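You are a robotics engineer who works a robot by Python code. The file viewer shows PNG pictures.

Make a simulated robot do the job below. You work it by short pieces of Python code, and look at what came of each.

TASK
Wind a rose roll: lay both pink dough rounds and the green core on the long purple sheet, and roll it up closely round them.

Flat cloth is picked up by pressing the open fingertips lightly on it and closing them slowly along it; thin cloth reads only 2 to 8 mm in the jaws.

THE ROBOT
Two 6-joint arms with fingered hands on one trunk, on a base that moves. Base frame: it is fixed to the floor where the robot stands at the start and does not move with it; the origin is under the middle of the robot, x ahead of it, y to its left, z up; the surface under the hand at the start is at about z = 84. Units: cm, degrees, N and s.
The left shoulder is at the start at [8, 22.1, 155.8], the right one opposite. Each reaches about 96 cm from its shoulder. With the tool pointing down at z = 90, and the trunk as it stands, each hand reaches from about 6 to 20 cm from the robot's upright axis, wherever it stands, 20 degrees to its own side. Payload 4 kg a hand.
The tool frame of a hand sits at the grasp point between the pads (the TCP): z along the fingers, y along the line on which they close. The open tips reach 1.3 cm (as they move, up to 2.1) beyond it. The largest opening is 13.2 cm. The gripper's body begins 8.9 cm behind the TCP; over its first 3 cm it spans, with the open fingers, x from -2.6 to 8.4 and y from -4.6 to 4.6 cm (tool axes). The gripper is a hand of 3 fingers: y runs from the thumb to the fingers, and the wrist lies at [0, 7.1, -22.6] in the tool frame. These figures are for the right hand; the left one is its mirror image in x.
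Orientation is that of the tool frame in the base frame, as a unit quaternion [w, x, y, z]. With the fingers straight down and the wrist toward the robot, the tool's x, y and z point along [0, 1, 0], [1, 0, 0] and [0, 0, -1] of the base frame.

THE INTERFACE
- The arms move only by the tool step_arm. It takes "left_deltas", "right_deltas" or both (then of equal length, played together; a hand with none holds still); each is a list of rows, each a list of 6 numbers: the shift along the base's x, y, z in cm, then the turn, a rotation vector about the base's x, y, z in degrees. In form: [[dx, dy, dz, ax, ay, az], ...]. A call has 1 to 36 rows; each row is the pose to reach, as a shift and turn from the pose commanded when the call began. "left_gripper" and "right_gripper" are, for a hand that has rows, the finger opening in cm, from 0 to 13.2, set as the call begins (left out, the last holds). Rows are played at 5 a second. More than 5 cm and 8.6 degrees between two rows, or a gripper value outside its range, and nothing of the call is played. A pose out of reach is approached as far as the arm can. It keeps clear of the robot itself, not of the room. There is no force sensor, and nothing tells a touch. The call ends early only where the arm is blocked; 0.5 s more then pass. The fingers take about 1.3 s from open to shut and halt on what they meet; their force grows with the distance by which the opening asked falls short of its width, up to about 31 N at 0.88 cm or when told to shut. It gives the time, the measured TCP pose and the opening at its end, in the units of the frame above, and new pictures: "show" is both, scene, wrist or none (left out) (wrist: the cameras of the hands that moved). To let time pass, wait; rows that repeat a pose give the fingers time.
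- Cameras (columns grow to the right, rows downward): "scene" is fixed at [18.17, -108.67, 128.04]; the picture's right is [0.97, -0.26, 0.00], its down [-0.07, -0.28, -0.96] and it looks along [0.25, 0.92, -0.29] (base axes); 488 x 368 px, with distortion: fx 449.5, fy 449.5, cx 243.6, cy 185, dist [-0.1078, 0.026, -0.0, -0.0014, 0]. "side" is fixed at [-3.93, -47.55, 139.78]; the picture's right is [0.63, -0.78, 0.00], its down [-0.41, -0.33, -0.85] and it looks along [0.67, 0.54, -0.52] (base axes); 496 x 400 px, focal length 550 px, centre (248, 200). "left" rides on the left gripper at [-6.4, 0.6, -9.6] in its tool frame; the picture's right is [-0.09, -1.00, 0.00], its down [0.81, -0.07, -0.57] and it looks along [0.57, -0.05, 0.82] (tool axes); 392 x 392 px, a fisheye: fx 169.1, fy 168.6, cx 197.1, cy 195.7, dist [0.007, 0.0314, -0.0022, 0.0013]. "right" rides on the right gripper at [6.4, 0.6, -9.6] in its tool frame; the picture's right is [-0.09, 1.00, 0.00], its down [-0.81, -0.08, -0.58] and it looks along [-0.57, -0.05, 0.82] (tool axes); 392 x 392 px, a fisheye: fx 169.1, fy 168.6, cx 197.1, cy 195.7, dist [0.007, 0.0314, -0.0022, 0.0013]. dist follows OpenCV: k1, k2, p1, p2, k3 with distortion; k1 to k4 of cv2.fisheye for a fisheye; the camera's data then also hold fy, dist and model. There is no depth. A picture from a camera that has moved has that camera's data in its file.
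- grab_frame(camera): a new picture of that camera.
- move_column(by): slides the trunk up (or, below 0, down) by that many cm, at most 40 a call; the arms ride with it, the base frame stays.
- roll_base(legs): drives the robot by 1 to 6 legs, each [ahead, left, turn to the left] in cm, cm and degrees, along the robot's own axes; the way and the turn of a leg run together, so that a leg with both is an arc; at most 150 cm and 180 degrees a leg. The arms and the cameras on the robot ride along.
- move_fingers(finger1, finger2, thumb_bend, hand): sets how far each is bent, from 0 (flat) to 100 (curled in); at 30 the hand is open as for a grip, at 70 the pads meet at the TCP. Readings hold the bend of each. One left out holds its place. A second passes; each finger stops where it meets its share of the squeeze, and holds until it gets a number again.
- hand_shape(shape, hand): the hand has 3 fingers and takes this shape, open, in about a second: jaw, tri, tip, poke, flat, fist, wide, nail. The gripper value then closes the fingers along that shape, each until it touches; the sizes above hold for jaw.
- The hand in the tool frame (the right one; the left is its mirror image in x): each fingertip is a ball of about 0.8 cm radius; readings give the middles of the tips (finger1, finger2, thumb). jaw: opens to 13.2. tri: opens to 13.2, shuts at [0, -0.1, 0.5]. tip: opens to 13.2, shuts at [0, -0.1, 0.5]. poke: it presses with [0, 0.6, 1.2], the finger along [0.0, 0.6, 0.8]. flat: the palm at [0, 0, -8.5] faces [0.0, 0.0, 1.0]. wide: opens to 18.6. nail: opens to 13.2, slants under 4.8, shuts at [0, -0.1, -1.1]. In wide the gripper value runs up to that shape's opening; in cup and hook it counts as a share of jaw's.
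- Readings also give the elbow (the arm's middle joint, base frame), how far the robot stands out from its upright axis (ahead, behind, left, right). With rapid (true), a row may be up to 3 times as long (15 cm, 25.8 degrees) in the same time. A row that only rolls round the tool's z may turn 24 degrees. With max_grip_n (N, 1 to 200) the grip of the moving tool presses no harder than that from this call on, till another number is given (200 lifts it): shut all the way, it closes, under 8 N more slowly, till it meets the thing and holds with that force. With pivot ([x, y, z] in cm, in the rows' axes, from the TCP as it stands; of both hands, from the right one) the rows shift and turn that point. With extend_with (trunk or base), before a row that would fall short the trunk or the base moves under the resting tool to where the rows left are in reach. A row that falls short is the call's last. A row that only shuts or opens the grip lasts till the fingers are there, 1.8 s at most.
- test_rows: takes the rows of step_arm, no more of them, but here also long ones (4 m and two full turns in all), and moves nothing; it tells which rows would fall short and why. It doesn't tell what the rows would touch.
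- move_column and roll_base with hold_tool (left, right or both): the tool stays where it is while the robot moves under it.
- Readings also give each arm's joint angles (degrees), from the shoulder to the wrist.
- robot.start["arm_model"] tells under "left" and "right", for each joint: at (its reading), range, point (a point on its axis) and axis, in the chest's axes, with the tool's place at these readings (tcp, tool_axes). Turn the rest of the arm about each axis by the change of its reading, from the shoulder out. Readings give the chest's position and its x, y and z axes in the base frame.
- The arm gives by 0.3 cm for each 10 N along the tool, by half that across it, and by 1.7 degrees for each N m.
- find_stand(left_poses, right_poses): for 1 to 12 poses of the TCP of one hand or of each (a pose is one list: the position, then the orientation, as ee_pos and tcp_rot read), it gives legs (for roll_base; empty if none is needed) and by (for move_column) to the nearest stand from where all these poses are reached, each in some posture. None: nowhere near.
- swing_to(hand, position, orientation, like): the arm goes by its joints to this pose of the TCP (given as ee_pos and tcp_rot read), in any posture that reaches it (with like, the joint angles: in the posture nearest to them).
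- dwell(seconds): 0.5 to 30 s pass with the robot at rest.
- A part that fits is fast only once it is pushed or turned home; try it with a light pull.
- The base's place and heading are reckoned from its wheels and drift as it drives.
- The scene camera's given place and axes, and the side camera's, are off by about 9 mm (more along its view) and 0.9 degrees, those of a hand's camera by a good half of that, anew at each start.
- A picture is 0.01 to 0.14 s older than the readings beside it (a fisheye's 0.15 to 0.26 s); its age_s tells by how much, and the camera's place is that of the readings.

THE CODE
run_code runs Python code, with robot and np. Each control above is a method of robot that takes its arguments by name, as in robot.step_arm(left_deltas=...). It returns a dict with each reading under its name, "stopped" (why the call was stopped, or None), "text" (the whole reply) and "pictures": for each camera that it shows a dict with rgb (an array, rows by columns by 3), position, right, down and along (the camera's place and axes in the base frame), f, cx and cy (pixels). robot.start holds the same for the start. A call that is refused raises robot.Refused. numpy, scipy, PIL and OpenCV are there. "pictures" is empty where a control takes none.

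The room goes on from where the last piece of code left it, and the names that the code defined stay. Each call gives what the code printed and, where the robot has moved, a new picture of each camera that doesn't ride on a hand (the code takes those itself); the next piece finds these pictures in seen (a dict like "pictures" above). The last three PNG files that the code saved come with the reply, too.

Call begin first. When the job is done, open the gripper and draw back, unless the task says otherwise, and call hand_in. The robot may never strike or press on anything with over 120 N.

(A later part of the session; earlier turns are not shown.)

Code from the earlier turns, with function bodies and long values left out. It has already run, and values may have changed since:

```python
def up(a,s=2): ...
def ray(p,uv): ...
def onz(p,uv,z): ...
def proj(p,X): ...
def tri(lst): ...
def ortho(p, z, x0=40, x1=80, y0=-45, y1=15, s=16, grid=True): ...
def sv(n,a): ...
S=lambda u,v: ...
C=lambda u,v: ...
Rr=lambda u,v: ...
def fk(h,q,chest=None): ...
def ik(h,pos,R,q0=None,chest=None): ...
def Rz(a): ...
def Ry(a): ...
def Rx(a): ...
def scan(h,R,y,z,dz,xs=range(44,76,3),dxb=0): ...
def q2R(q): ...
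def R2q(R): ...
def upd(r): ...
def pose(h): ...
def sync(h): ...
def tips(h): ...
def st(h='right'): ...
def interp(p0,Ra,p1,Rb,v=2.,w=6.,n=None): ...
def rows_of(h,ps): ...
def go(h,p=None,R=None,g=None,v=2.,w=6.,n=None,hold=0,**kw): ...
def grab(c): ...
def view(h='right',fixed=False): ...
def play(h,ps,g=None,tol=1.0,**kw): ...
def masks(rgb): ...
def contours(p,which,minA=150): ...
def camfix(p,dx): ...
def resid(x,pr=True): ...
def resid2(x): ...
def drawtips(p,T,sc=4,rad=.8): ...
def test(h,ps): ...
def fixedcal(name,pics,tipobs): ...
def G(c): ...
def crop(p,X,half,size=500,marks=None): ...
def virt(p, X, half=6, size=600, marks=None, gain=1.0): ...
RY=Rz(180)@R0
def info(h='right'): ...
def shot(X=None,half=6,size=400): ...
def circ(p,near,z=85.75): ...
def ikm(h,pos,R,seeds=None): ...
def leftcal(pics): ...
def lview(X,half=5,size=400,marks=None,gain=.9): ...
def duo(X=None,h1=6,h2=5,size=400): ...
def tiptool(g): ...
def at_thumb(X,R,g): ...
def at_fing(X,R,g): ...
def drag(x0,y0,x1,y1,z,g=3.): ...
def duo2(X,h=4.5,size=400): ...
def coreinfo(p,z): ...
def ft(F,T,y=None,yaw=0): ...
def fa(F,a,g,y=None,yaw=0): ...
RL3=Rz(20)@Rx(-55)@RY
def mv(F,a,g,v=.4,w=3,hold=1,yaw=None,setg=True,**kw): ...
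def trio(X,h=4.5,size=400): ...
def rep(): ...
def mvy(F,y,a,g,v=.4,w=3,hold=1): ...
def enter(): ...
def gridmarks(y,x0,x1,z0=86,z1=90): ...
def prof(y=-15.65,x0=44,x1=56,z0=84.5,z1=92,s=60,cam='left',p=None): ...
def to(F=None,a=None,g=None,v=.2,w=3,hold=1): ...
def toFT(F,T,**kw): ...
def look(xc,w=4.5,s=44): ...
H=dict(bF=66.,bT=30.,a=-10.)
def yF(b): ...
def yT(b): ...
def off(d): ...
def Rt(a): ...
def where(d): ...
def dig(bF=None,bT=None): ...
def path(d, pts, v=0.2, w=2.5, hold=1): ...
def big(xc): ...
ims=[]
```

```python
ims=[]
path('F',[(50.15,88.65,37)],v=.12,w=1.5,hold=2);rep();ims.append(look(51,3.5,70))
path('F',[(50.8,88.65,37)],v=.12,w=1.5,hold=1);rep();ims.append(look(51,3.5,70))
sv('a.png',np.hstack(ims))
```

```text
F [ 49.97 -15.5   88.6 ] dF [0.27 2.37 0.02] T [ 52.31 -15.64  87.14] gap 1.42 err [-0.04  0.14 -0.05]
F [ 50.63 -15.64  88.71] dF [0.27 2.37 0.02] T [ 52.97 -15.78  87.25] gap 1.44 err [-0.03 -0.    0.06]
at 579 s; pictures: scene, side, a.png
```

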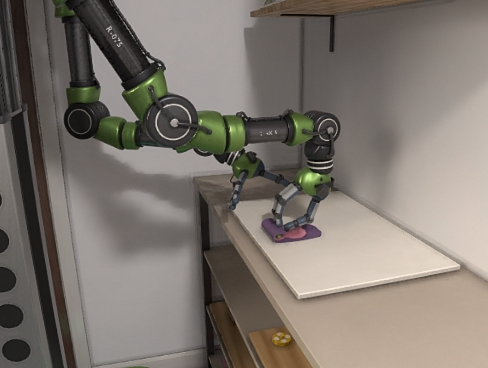

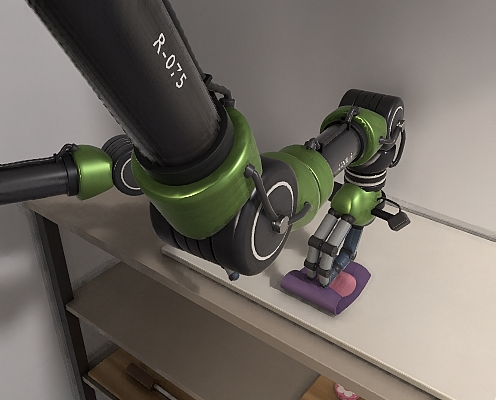

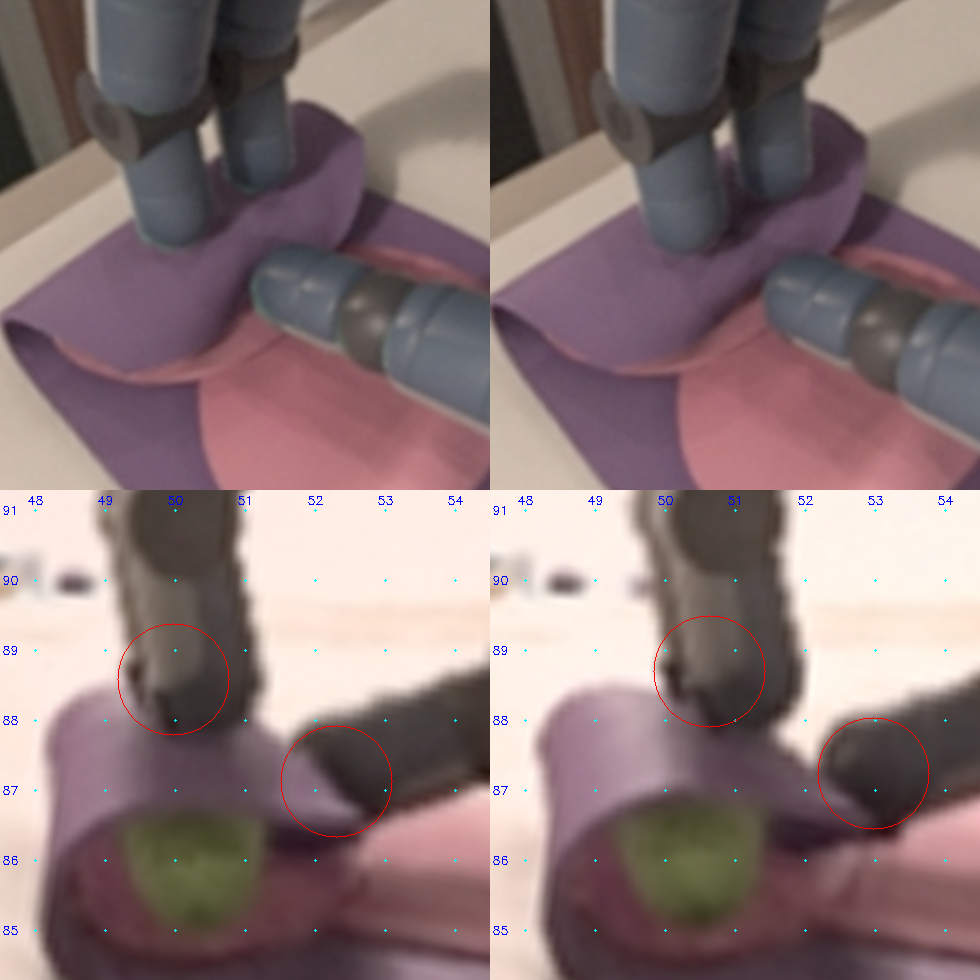

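```python
ps=[(np.array([58,-3,91.]),Rz(16)@Rx(-55)@RY),(np.array([64,-4,90.6]),Rz(14)@Rx(-55)@RY)]
t=test('left',ps);print(t)
if 'every row' in t:
    for p,R in ps: go('left',p,R,v=1.5)
    go('left',hold=2);st('left');robot.dwell(seconds=.5)
    pl=G('left');print(pl['position'])
    sv('a.png',np.hstack([virt(pl,(51,-15,87),5.5,750,gain=1.3)['rgb'][:,::-1],shot(np.array([51,-15.6,87]),5.5,750)]))
```

```text
every row is in reach
left fingertips at the last pose, as now bent (base frame): [[53.7, -4.9, 90.1], [54.1, -6.2, 92.1], [73.5, -0.8, 91.1]]
left t 582.3 pos [64.12 -4.12 90.37] err [ 0.12 -0.12 -0.23] roterr [-0.01  0.12 -0.05] gap 18.3 bend [2.0, 2.0, 27.0] q [ -13.   13.    0.   68.   41.  -25. -161.]
   tips [53.83 -4.91 90.1 ] [54.11 -6.28 92.04] [73.6  -0.77 91.04]
[60.74  6.4  91.66]
at 583 s; pictures: scene, side, a.png
```

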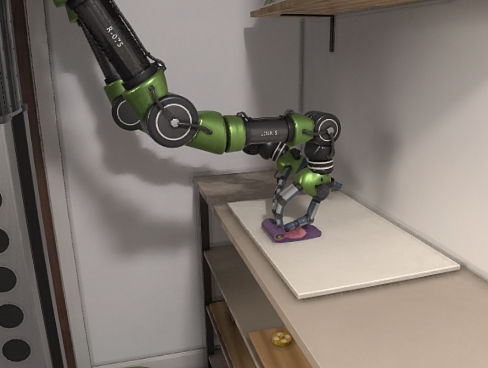

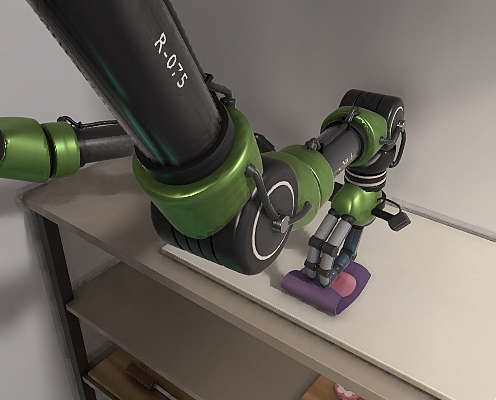

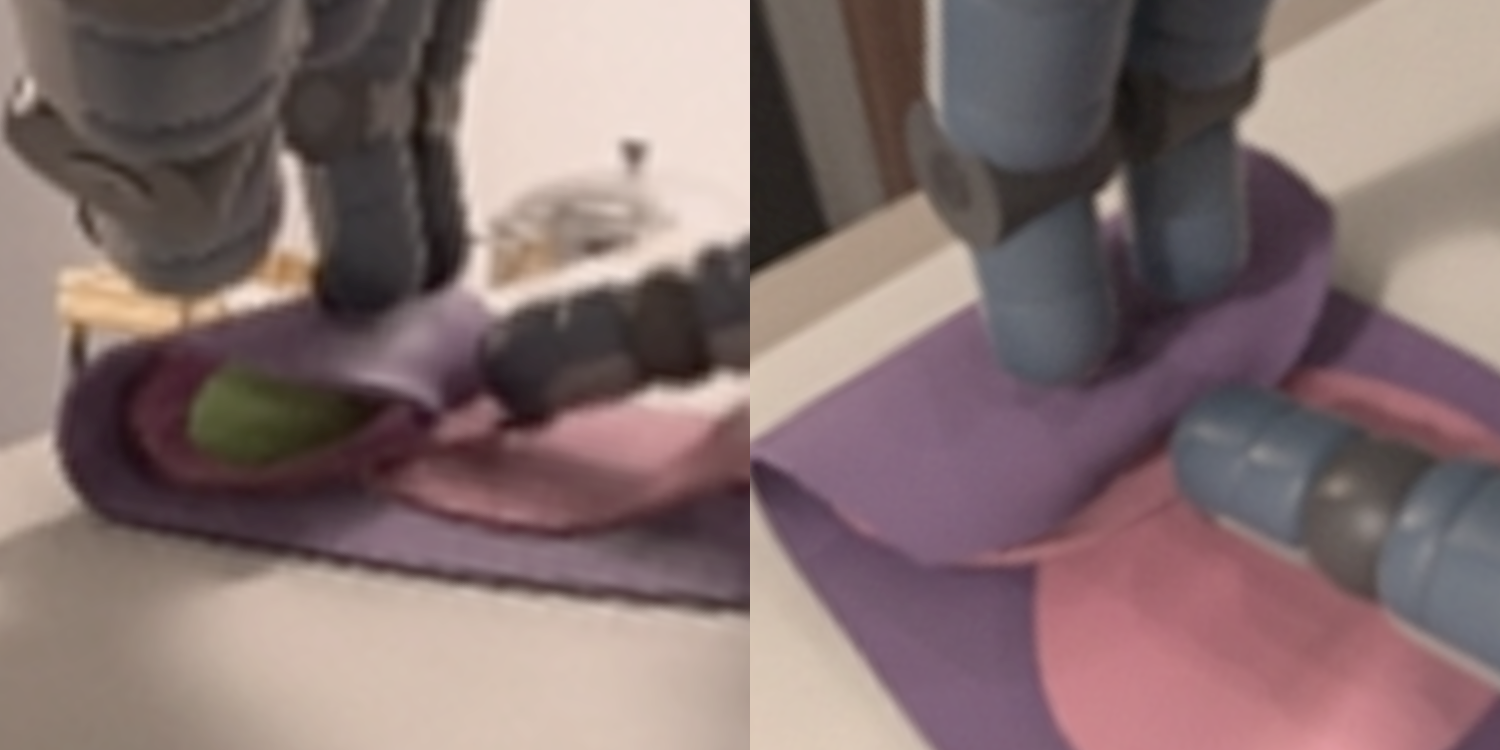

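```python
def off(d):
    if d=='F': return np.array([0,yF(H['bF']),.5-max(0,H['bF']-70)*.06])
    return np.array([0,yT(H['bT'])-max(0,H['bT']-70)*.02,.4-max(0,H['bT']-70.3)*.075])
go('left',(58,-3,91.),Rz(16)@Rx(-55)@RY,v=1.5)
go('left',(54.5,-4.5,90.6),RL3,v=1.5,hold=2)
ims=[]
path('F',[(50.05,88.6,10)],v=.12,w=2,hold=1);rep();ims.append(look(51,3.5,60))
dig(bT=72.5);rep()
path('F',[(50.05,88.6,22)],v=.12,w=2,hold=2);rep();ims.append(look(51,3.5,60))
sv('a.png',np.hstack(ims))
```

```text
F [ 49.96 -15.76  88.46] dF [0.15 2.41 0.07] T [ 52.67 -15.76  88.23] gap 1.44 err [-0.01 -0.13 -0.07]
F [ 49.93 -15.75  88.48] dF [0.15 2.41 0.07] T [ 52.04 -15.71  88.34] gap 0.87 err [-0.04 -0.12 -0.05]
F [ 49.93 -15.66  88.46] dF [0.25 2.4  0.03] T [ 51.97 -15.69  87.88] gap 0.87 err [-0.02 -0.05 -0.09]
at 593 s; pictures: scene, side, a.png
```

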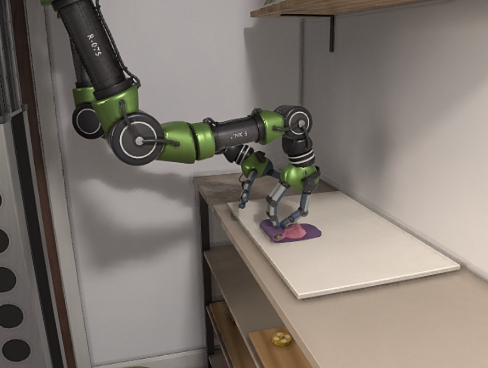

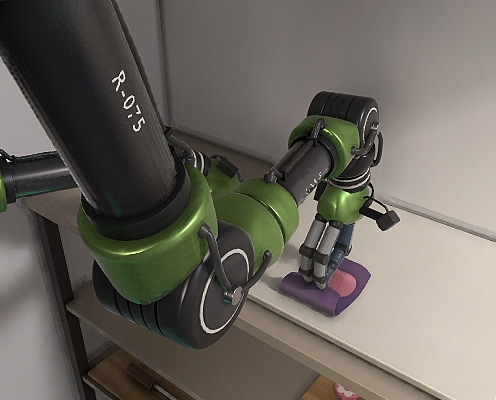

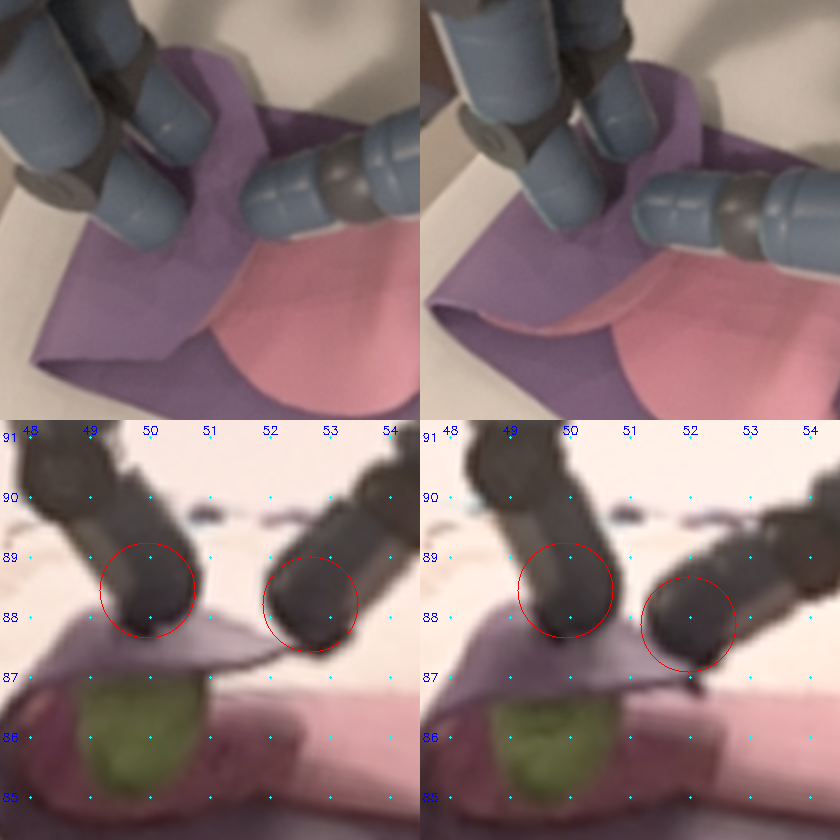

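```python
ims=[]
path('F',[(49.6,88.55,19)],v=.1,w=1.5,hold=1);rep();ims.append(look(50.3,3.5,60))
path('F',[(49.2,88.55,17)],v=.1,w=1.5,hold=1);rep();ims.append(look(50.3,3.5,60))
sv('a.png',np.hstack(ims))
```

```text
F [ 49.63 -15.54  88.46] dF [0.22 2.41 0.05] T [ 51.69 -15.55  87.98] gap 0.87 err [ 0.12  0.08 -0.04]
F [ 49.19 -15.6   88.63] dF [0.21 2.41 0.05] T [ 51.27 -15.6   88.23] gap 0.87 err [0.09 0.03 0.13]
at 596 s; pictures: scene, side, a.png
```

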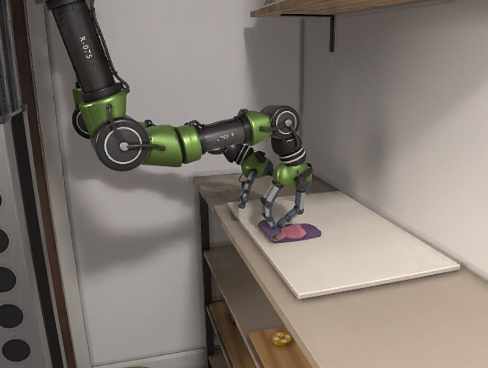

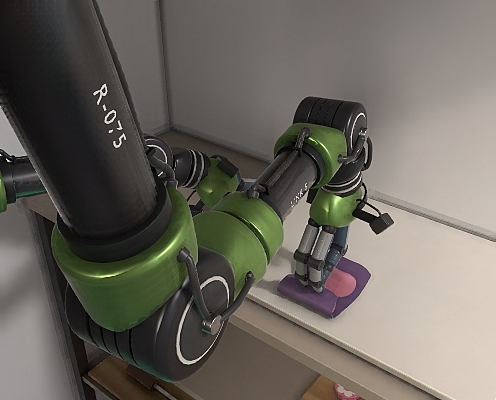

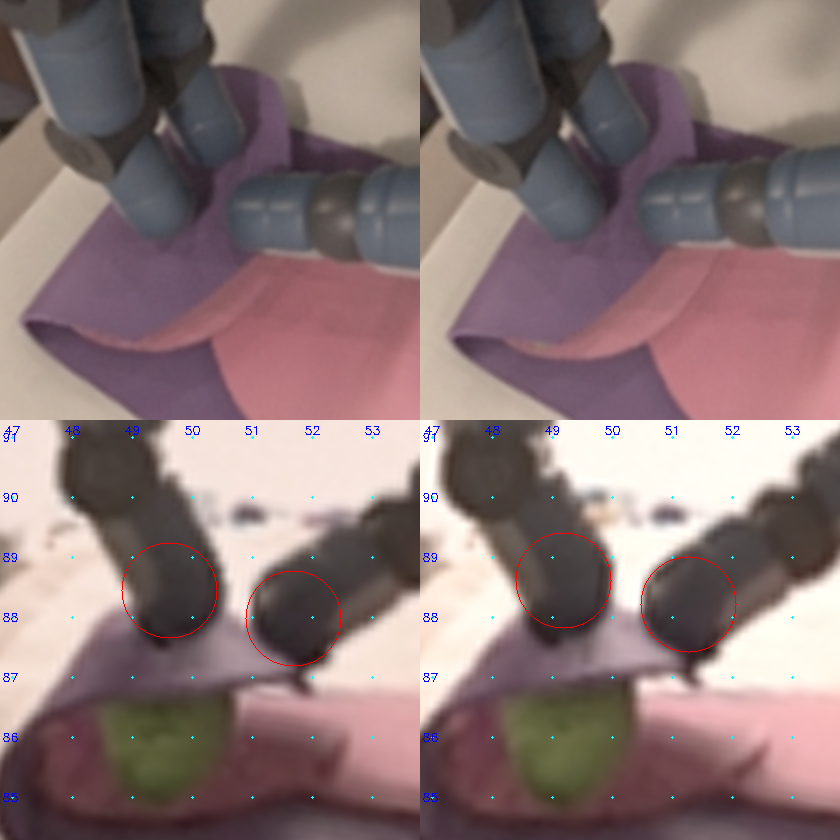

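```python
ims=[]
dig(bT=74.5)
dig(bF=68)
path('F',[(49.2,88.55,25)],v=.1,w=1.5,hold=1);rep();ims.append(look(50.3,3.5,60))
path('F',[(49.15,88.58,31)],v=.1,w=1.5,hold=2);rep();ims.append(look(50.3,3.5,60))
print(where('F'),where('T'))
sv('a.png',np.hstack(ims))
```

```text
F [ 49.17 -15.73  88.42] dF [0.13 2.37 0.11] T [ 50.77 -15.76  88.27] gap 0.51 err [ 0.05 -0.06 -0.08]
F [ 49.14 -15.66  88.55] dF [ 0.21  2.36 -0.05] T [ 50.73 -15.71  88.16] gap 0.47 err [ 0.09  0.01 -0.07]
[ 49.15 -15.65  88.58] [ 50.58 -15.72  88.2 ]
at 602 s; pictures: scene, side, a.png
```

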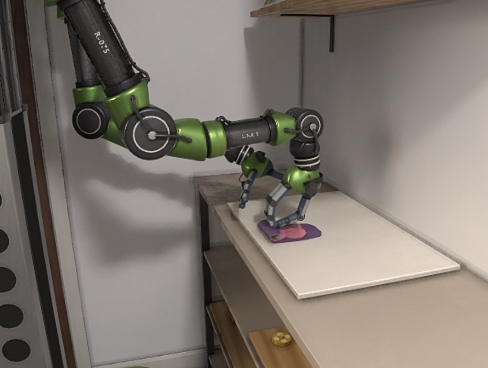

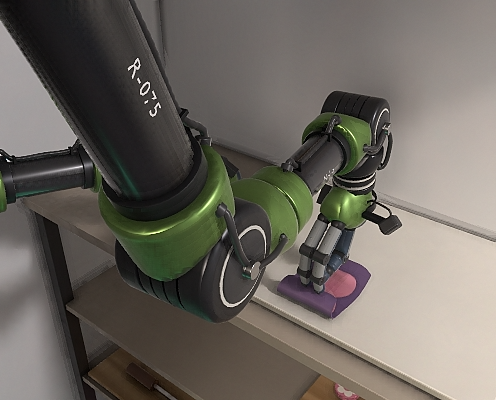

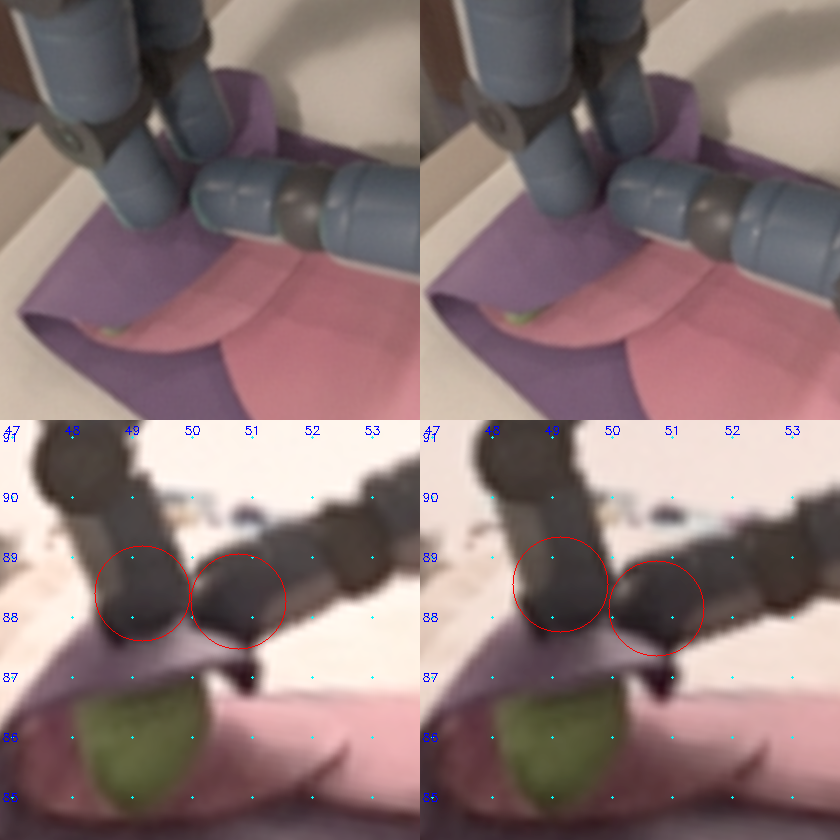

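```python
ims=[]
for pt in [(48.6,88.48,18),(48.0,88.38,5),(47.4,88.25,-6)]:
    path('F',[pt],v=.1,w=1.8,hold=1);rep();ims.append(look(49,3.5,60))
sv('a.png',np.hstack(ims))
```

```text
F [ 48.48 -15.58  88.47] dF [ 0.13  2.37 -0.04] T [ 50.12 -15.59  88.44] gap 0.47 err [-0.01  0.09 -0.03]
F [ 48.03 -15.8   88.45] dF [ 0.11  2.37 -0.02] T [ 49.64 -15.78  88.79] gap 0.47 err [ 0.14 -0.13  0.07]
F [ 47.27 -15.73  88.29] dF [0.1  2.37 0.02] T [ 48.78 -15.71  88.94] gap 0.47 err [-0.02 -0.06  0.07]
at 610 s; pictures: scene, side, a.png
```

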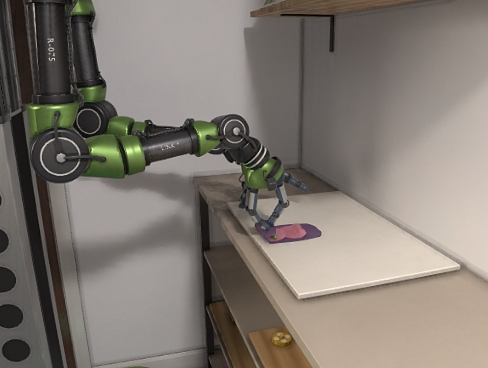

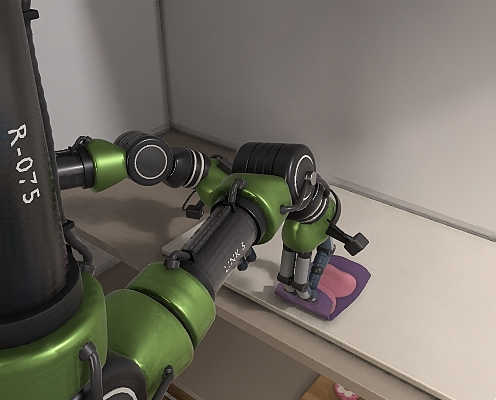

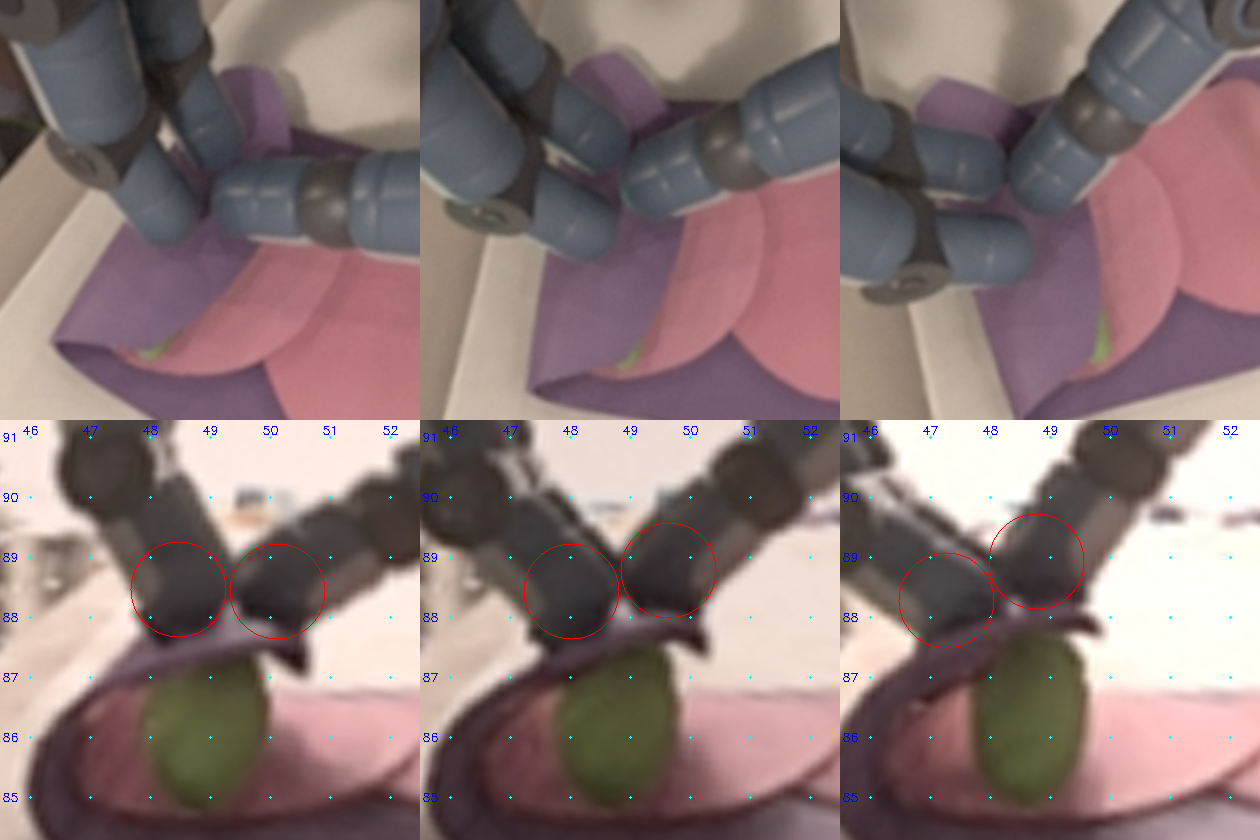

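```python
path('F',[(46.5,88.4,-10),(45.2,88.5,-15)],v=.15,w=2,hold=1)
ims=[look(47,4.5,44)]
path('F',[(44,89.5,-20),(43,91,-20)],v=.3,w=2,hold=1);ims.append(look(47,4.5,44))
path('F',[(43.5,93,-10)],v=.6)
dig(33,33)
go('right',(50,-15.5,93),Rz(-3)@Ry(-10)@RY,hold=3);H['a']=-10
robot.dwell(seconds=.5)
pr=G('right');print(coreinfo(pr,87.0))
sv('b.png',np.hstack([ortho(pr,85.8,39,64,-25,-6,s=32),ortho(pr,87,39,64,-25,-6,s=32)]))
ims.append(look(47,4.5,44))
sv('a.png',np.hstack(ims))
```

```text
[ 48.67 -15.68   1.68   8.09 178.82]
at 622 s; pictures: scene, side, b.png, a.png
```

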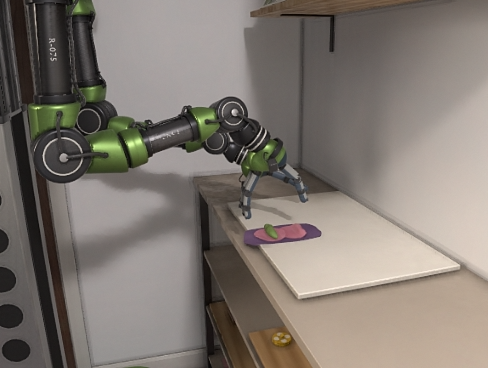

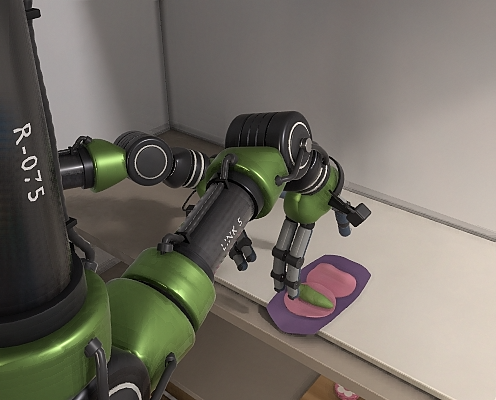

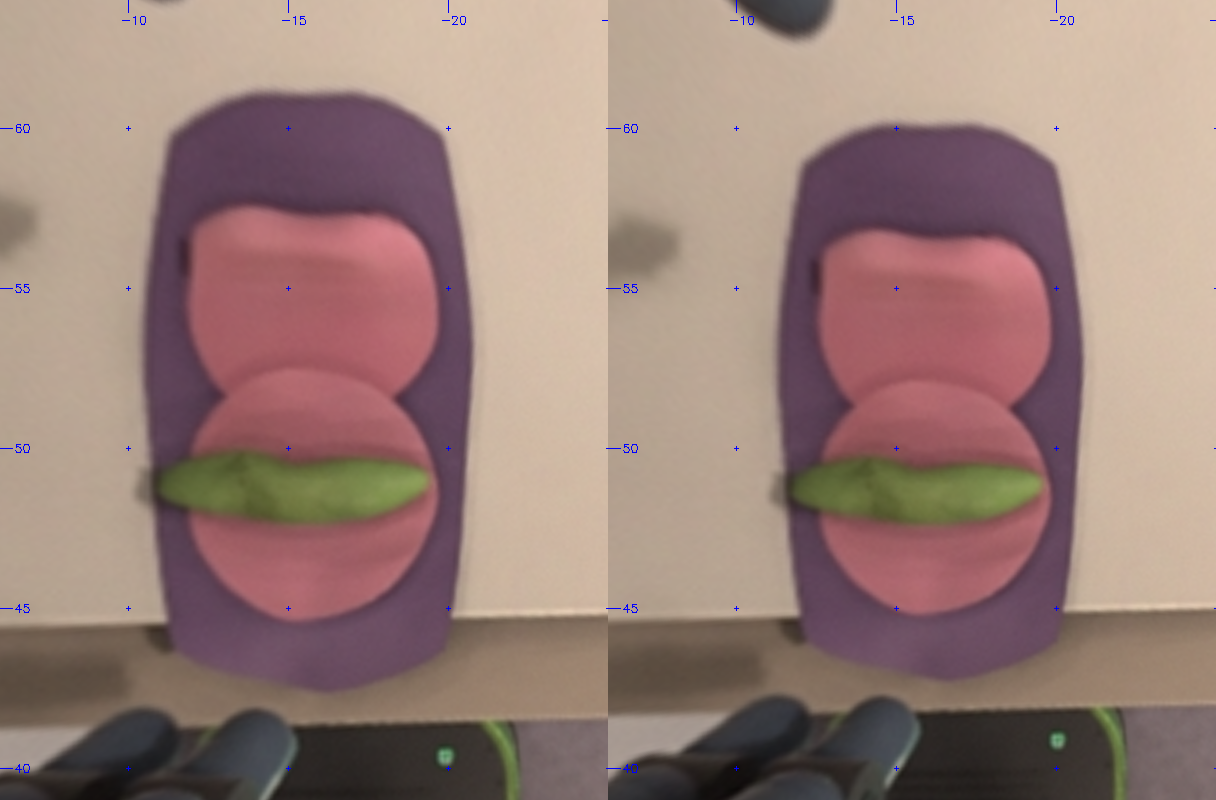

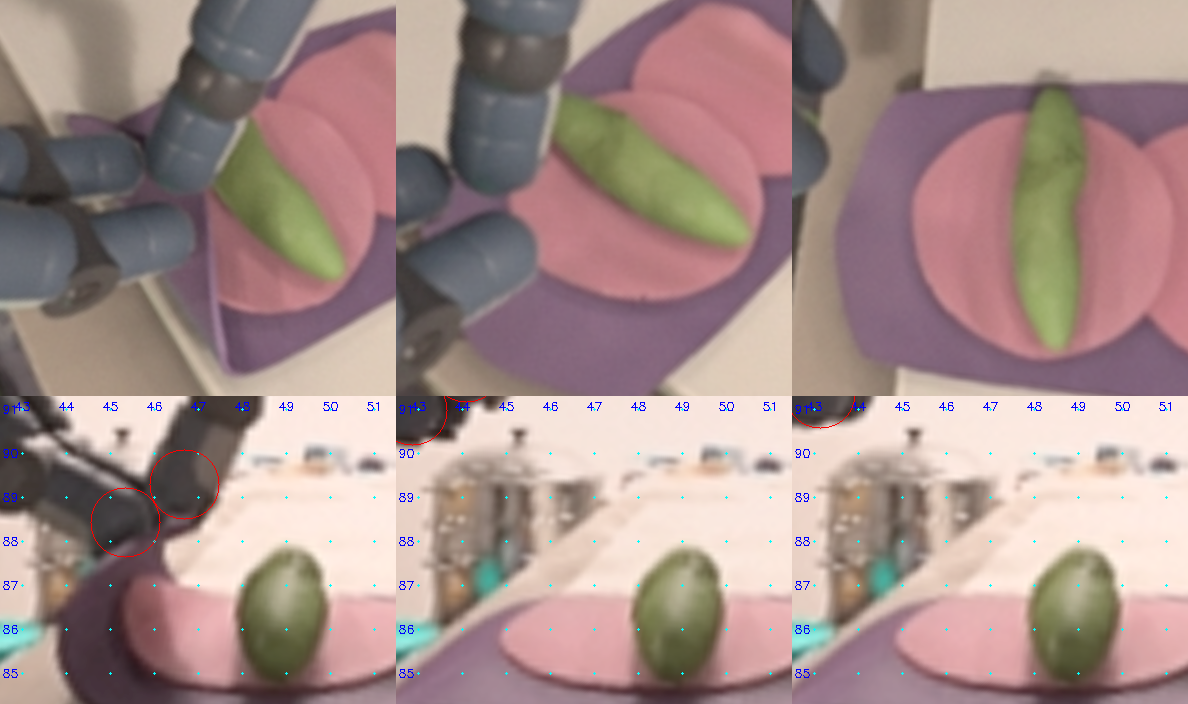

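```python
go('right',(50,-15.5,93),Rt(-10));H['a']=-10
dig(66,30)
path('F',[(46.4,89,-10)],v=.8,hold=0)
path('F',[(46.6,87.2,-10)],v=.4,hold=0)
path('F',[(47.85,87.2,-10)],v=.12,hold=2);rep();ims=[look(49,4.5,50)]
path('F',[(47,87.3,-10),(46.5,89.5,-10)],v=.3,hold=2);ims.append(look(49,4.5,50))
sv('a.png',np.hstack(ims))
```

```text
F [ 47.87 -15.57  87.28] dF [-0.04  2.39  0.03] T [ 56.72 -15.49  88.96] gap 7.6 err [0.09 0.11 0.13]
at 634 s; pictures: scene, side, a.png
```

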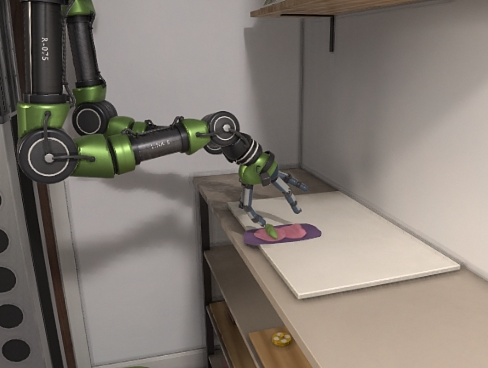

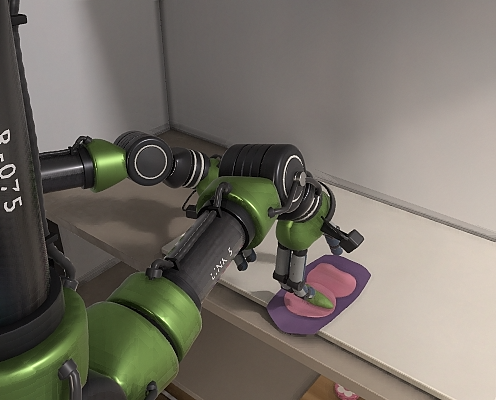

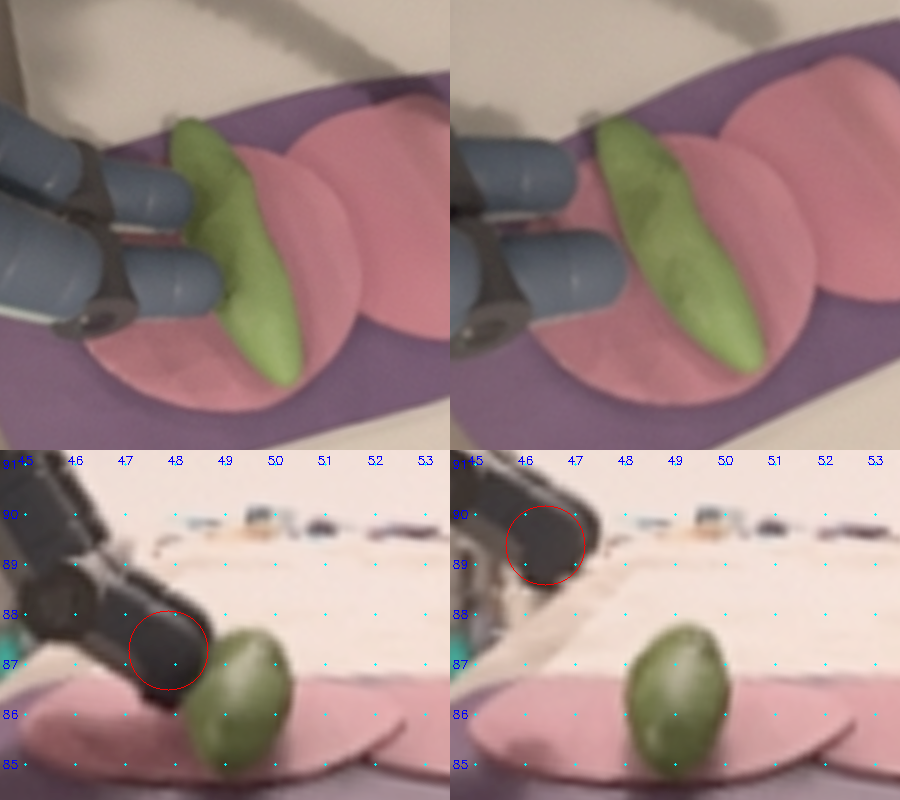

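```python
def enter():
    go('left',(52,2.5,90.8),RL3,hold=0)
    path('F',[(41.5,89,-31,-13),(42,87.2,-31,-8.6)],v=1,w=3,hold=0)
    path('F',[(43.6,85.6,-31,-8.6)],v=.5)
    path('F',[(43.65,84.7,-31,-8.6)],v=.25,hold=2)
    path('F',[(43.7,84.7,-31,-13.4),(43.7,84.72,-31)],v=.25);rep()
    go('left',(54.5,-4.5,90.6),RL3,hold=2)
enter()
path('F',[(43.85,85.6,-29),(44.3,86.5,-22)],v=.25);rep();ims=[look(47)]
path('F',[(44.9,86.75,-12),(45.7,86.95,-6),(46.5,87.2,-5)],v=.2);rep();ims.append(look(48))
path('F',[(47.1,87.65,-7)],v=.12);rep();ims.append(look(49))
path('F',[(47.7,88.0,-12)],v=.12);rep();ims.append(look(49))
sv('a.png',np.hstack(ims))
```

```text
F [ 43.59 -15.51  84.68] dF [0.22 2.36 0.02] T [ 51.28 -15.45  89.48] gap 7.61 err [-0.03  0.15  0.08]
F [ 44.21 -15.63  86.46] dF [ 0.04  2.26 -0.01] T [ 52.52 -15.61  89.92] gap 7.52 err [-0.02  0.   -0.03]
F [ 46.37 -15.6   87.2 ] dF [ 0.03  2.26 -0.01] T [ 55.34 -15.59  88.07] gap 7.52 err [-0.05  0.03 -0.01]
F [ 47.06 -15.68  87.68] dF [ 0.03  2.26 -0.03] T [ 55.99 -15.66  88.83] gap 7.52 err [ 0.04 -0.05  0.02]
F [ 47.53 -15.75  87.95] dF [ 0.04  2.26 -0.01] T [ 56.32 -15.75  89.9 ] gap 7.52 err [-0.1  -0.12 -0.06]
at 660 s; pictures: scene, side, a.png
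```

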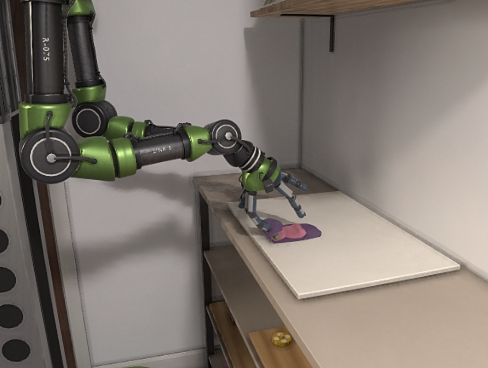

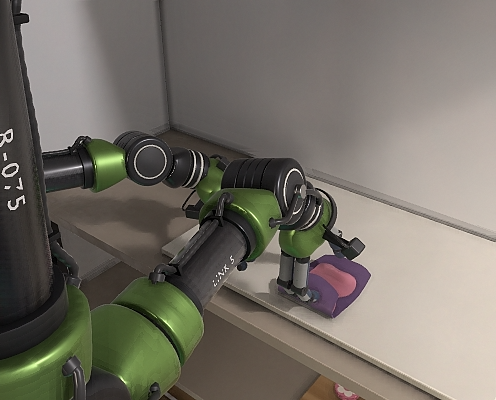

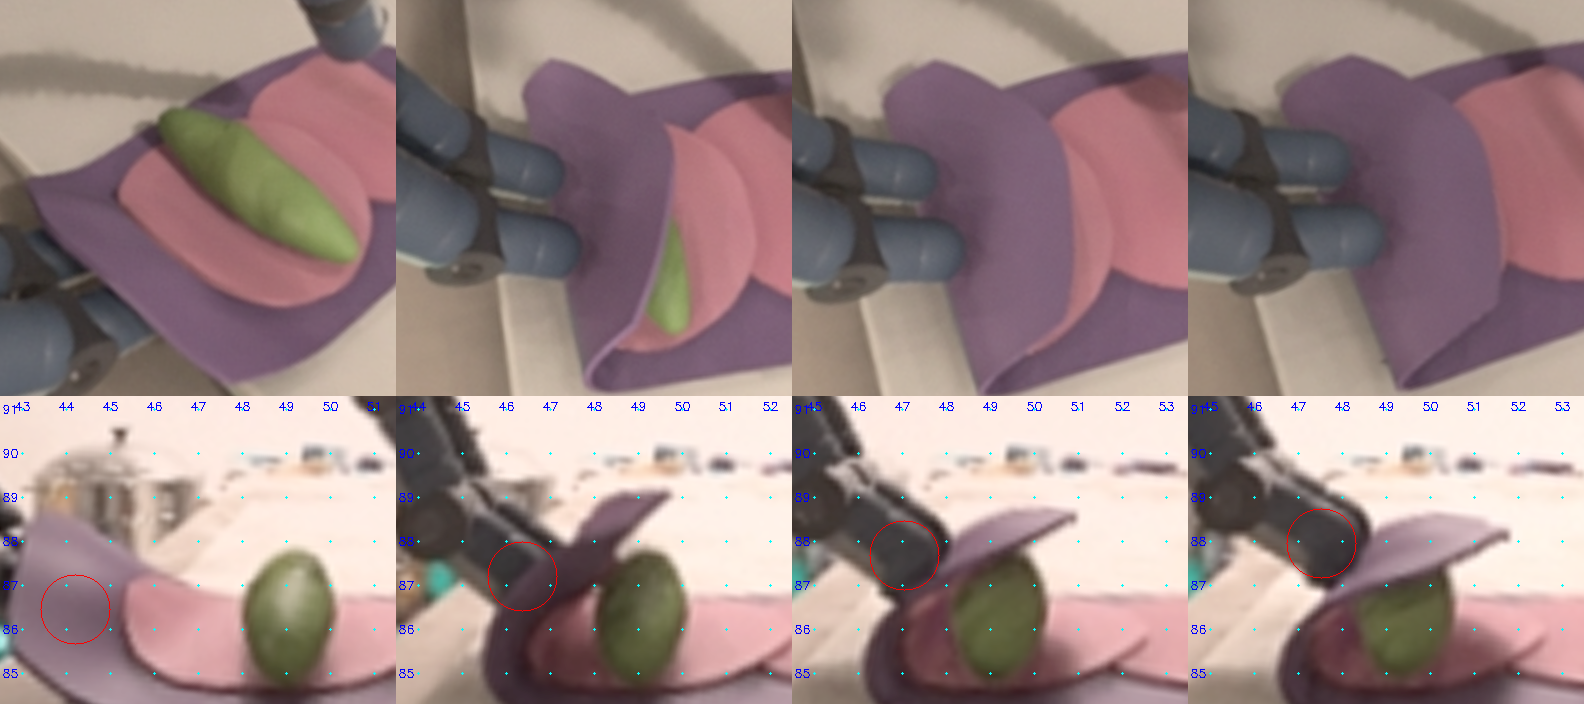

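```python
ims=[]
path('F',[(48.2,88.2,-16)],v=.12);rep()
dig(bT=55);dig(bT=65.5);rep();ims.append(look(50.3,4,50))
path('F',[(48.35,88.25,0)],v=.12,w=2,hold=1);rep();ims.append(look(50.3,4,50))
path('F',[(48.5,88.3,11)],v=.12,w=2,hold=1);rep();ims.append(look(50.3,4,50))
sv('a.png',np.hstack(ims))
```

```text
F [ 48.06 -15.61  88.36] dF [ 0.03  2.26 -0.01] T [ 56.71 -15.58  90.86] gap 7.52 err [-0.06  0.02  0.15]
F [ 48.06 -15.61  88.37] dF [ 0.04  2.26 -0.02] T [ 51.2  -15.59  89.36] gap 1.9 err [-0.06  0.02  0.16]
F [ 48.2  -15.64  88.36] dF [ 0.03  2.26 -0.01] T [ 51.48 -15.62  88.46] gap 1.91 err [-0.08 -0.01  0.09]
F [ 48.43 -15.61  88.39] dF [ 0.03  2.26 -0.02] T [ 51.67 -15.59  87.86] gap 1.91 err [-0.    0.02  0.05]
at 669 s; pictures: scene, side, a.png
```

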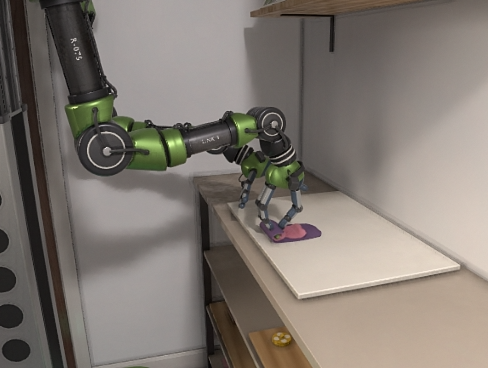

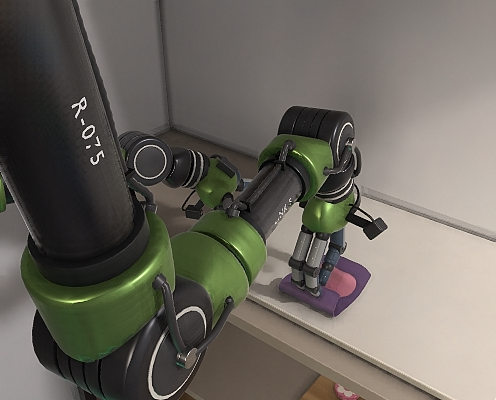

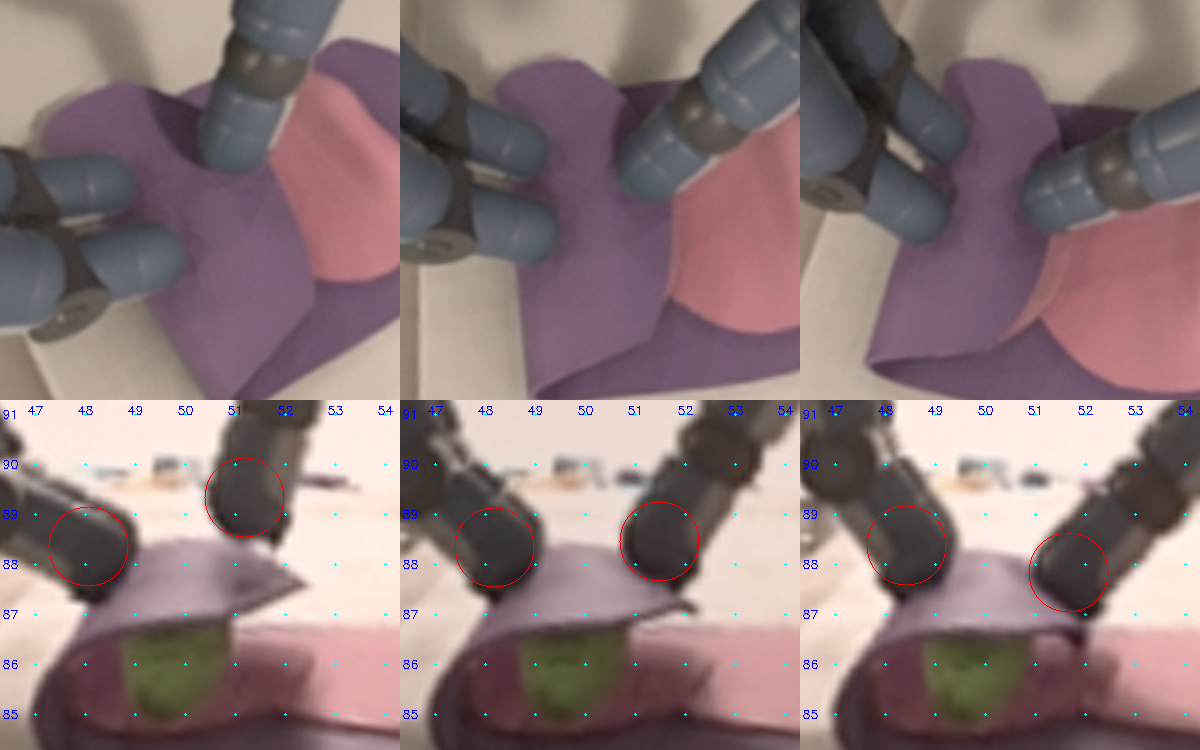

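```python
ims=[]
path('F',[(48.6,88.35,21.5)],v=.12,w=1.5,hold=1);rep();ims.append(look(50.5,4,50))
path('F',[(49.1,88.5,24)],v=.1,w=1.5,hold=1);rep();ims.append(look(50.5,4,50))
sv('a.png',np.hstack(ims))
```

```text
F [ 48.47 -15.55  88.39] dF [ 0.08  2.26 -0.02] T [ 51.56 -15.61  87.28] gap 1.91 err [-0.07  0.08 -0.01]
F [ 49.08 -15.56  88.58] dF [ 0.09  2.26 -0.03] T [ 52.12 -15.64  87.33] gap 1.91 err [0.04 0.07 0.03]
at 673 s; pictures: scene, side, a.png
```

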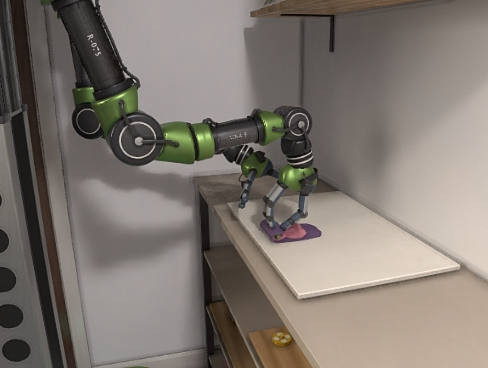

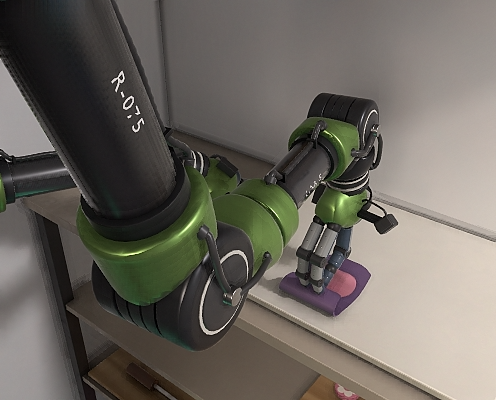

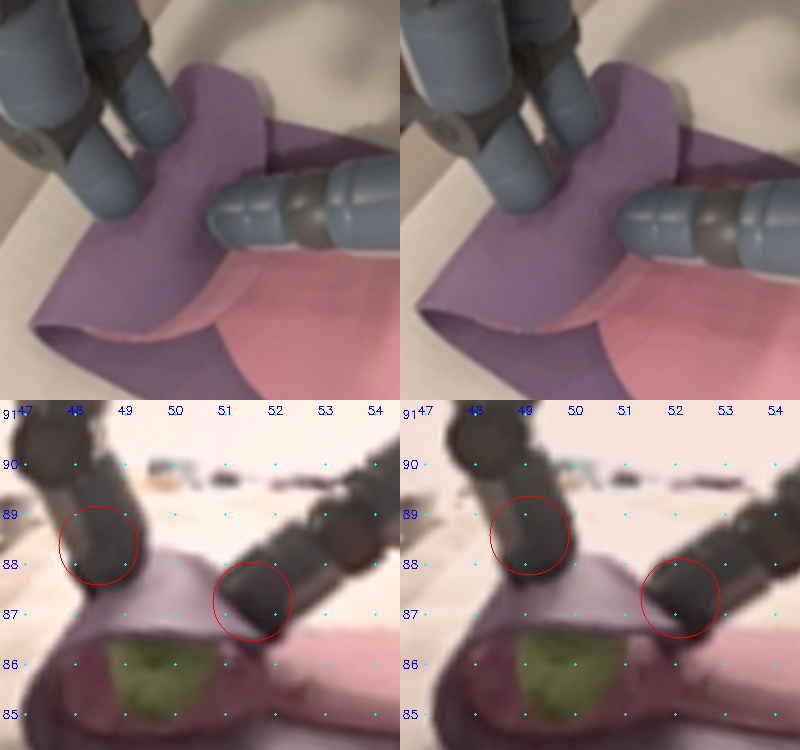

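```python
ims=[]
dig(bT=67.2)
path('F',[(49.15,88.5,27)],v=.1,w=1.5,hold=0)
dig(bT=68.7)
path('F',[(49.25,88.5,31)],v=.1,w=1.5,hold=1);rep();ims.append(look(50.5,3.5,70))
path('F',[(49.8,88.55,31)],v=.08,w=1.5,hold=1);rep();ims.append(look(50.5,3.5,70))
sv('a.png',np.hstack(ims))
```

```text
F [ 49.3  -15.62  88.55] dF [ 0.12  2.26 -0.03] T [ 51.77 -15.74  87.14] gap 1.47 err [ 0.1   0.02 -0.01]
F [ 49.7  -15.62  88.61] dF [ 0.12  2.26 -0.03] T [ 52.09 -15.87  87.26] gap 1.47 err [-0.05  0.02  0.  ]
at 680 s; pictures: scene, side, a.png
```

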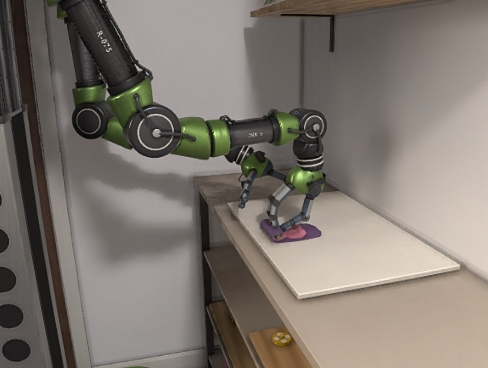

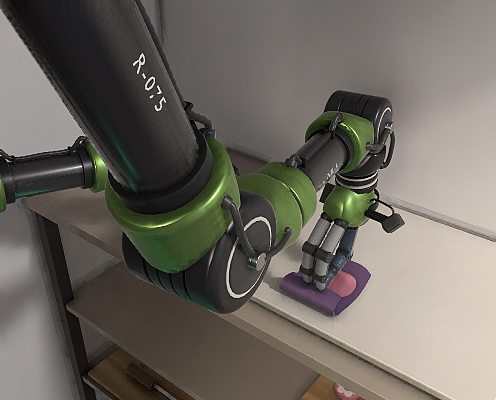

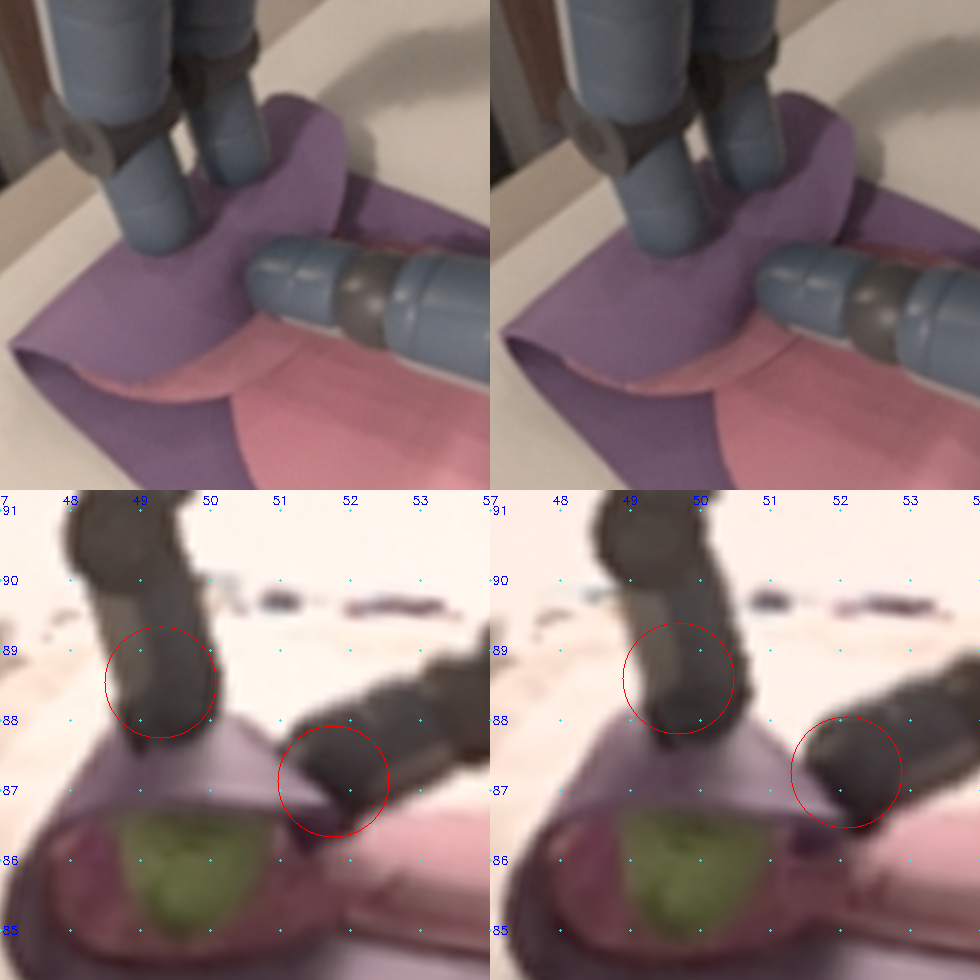

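```python
ims=[]
path('F',[(50.15,88.5,28)],v=.08,w=1.5,hold=1);rep();ims.append(look(51,3.5,60))
path('F',[(50.4,88.5,16)],v=.08,w=1.5,hold=1);rep();ims.append(look(51,3.5,60))
path('F',[(50.65,88.55,2)],v=.08,w=1.5,hold=1);rep();ims.append(look(51,3.5,60))
sv('a.png',np.hstack(ims))
```

```text
F [ 50.08 -15.62  88.55] dF [ 0.12  2.26 -0.02] T [ 52.54 -15.87  87.33] gap 1.47 err [-0.02  0.01 -0.  ]
F [ 50.45 -15.67  88.59] dF [ 0.06  2.26 -0.03] T [ 53.12 -15.85  87.9 ] gap 1.47 err [ 0.12 -0.04  0.04]
F [ 50.61 -15.65  88.7 ] dF [ 0.02  2.26 -0.02] T [ 53.36 -15.79  88.68] gap 1.47 err [ 0.03 -0.02  0.12]
at 687 s; pictures: scene, side, a.png
```

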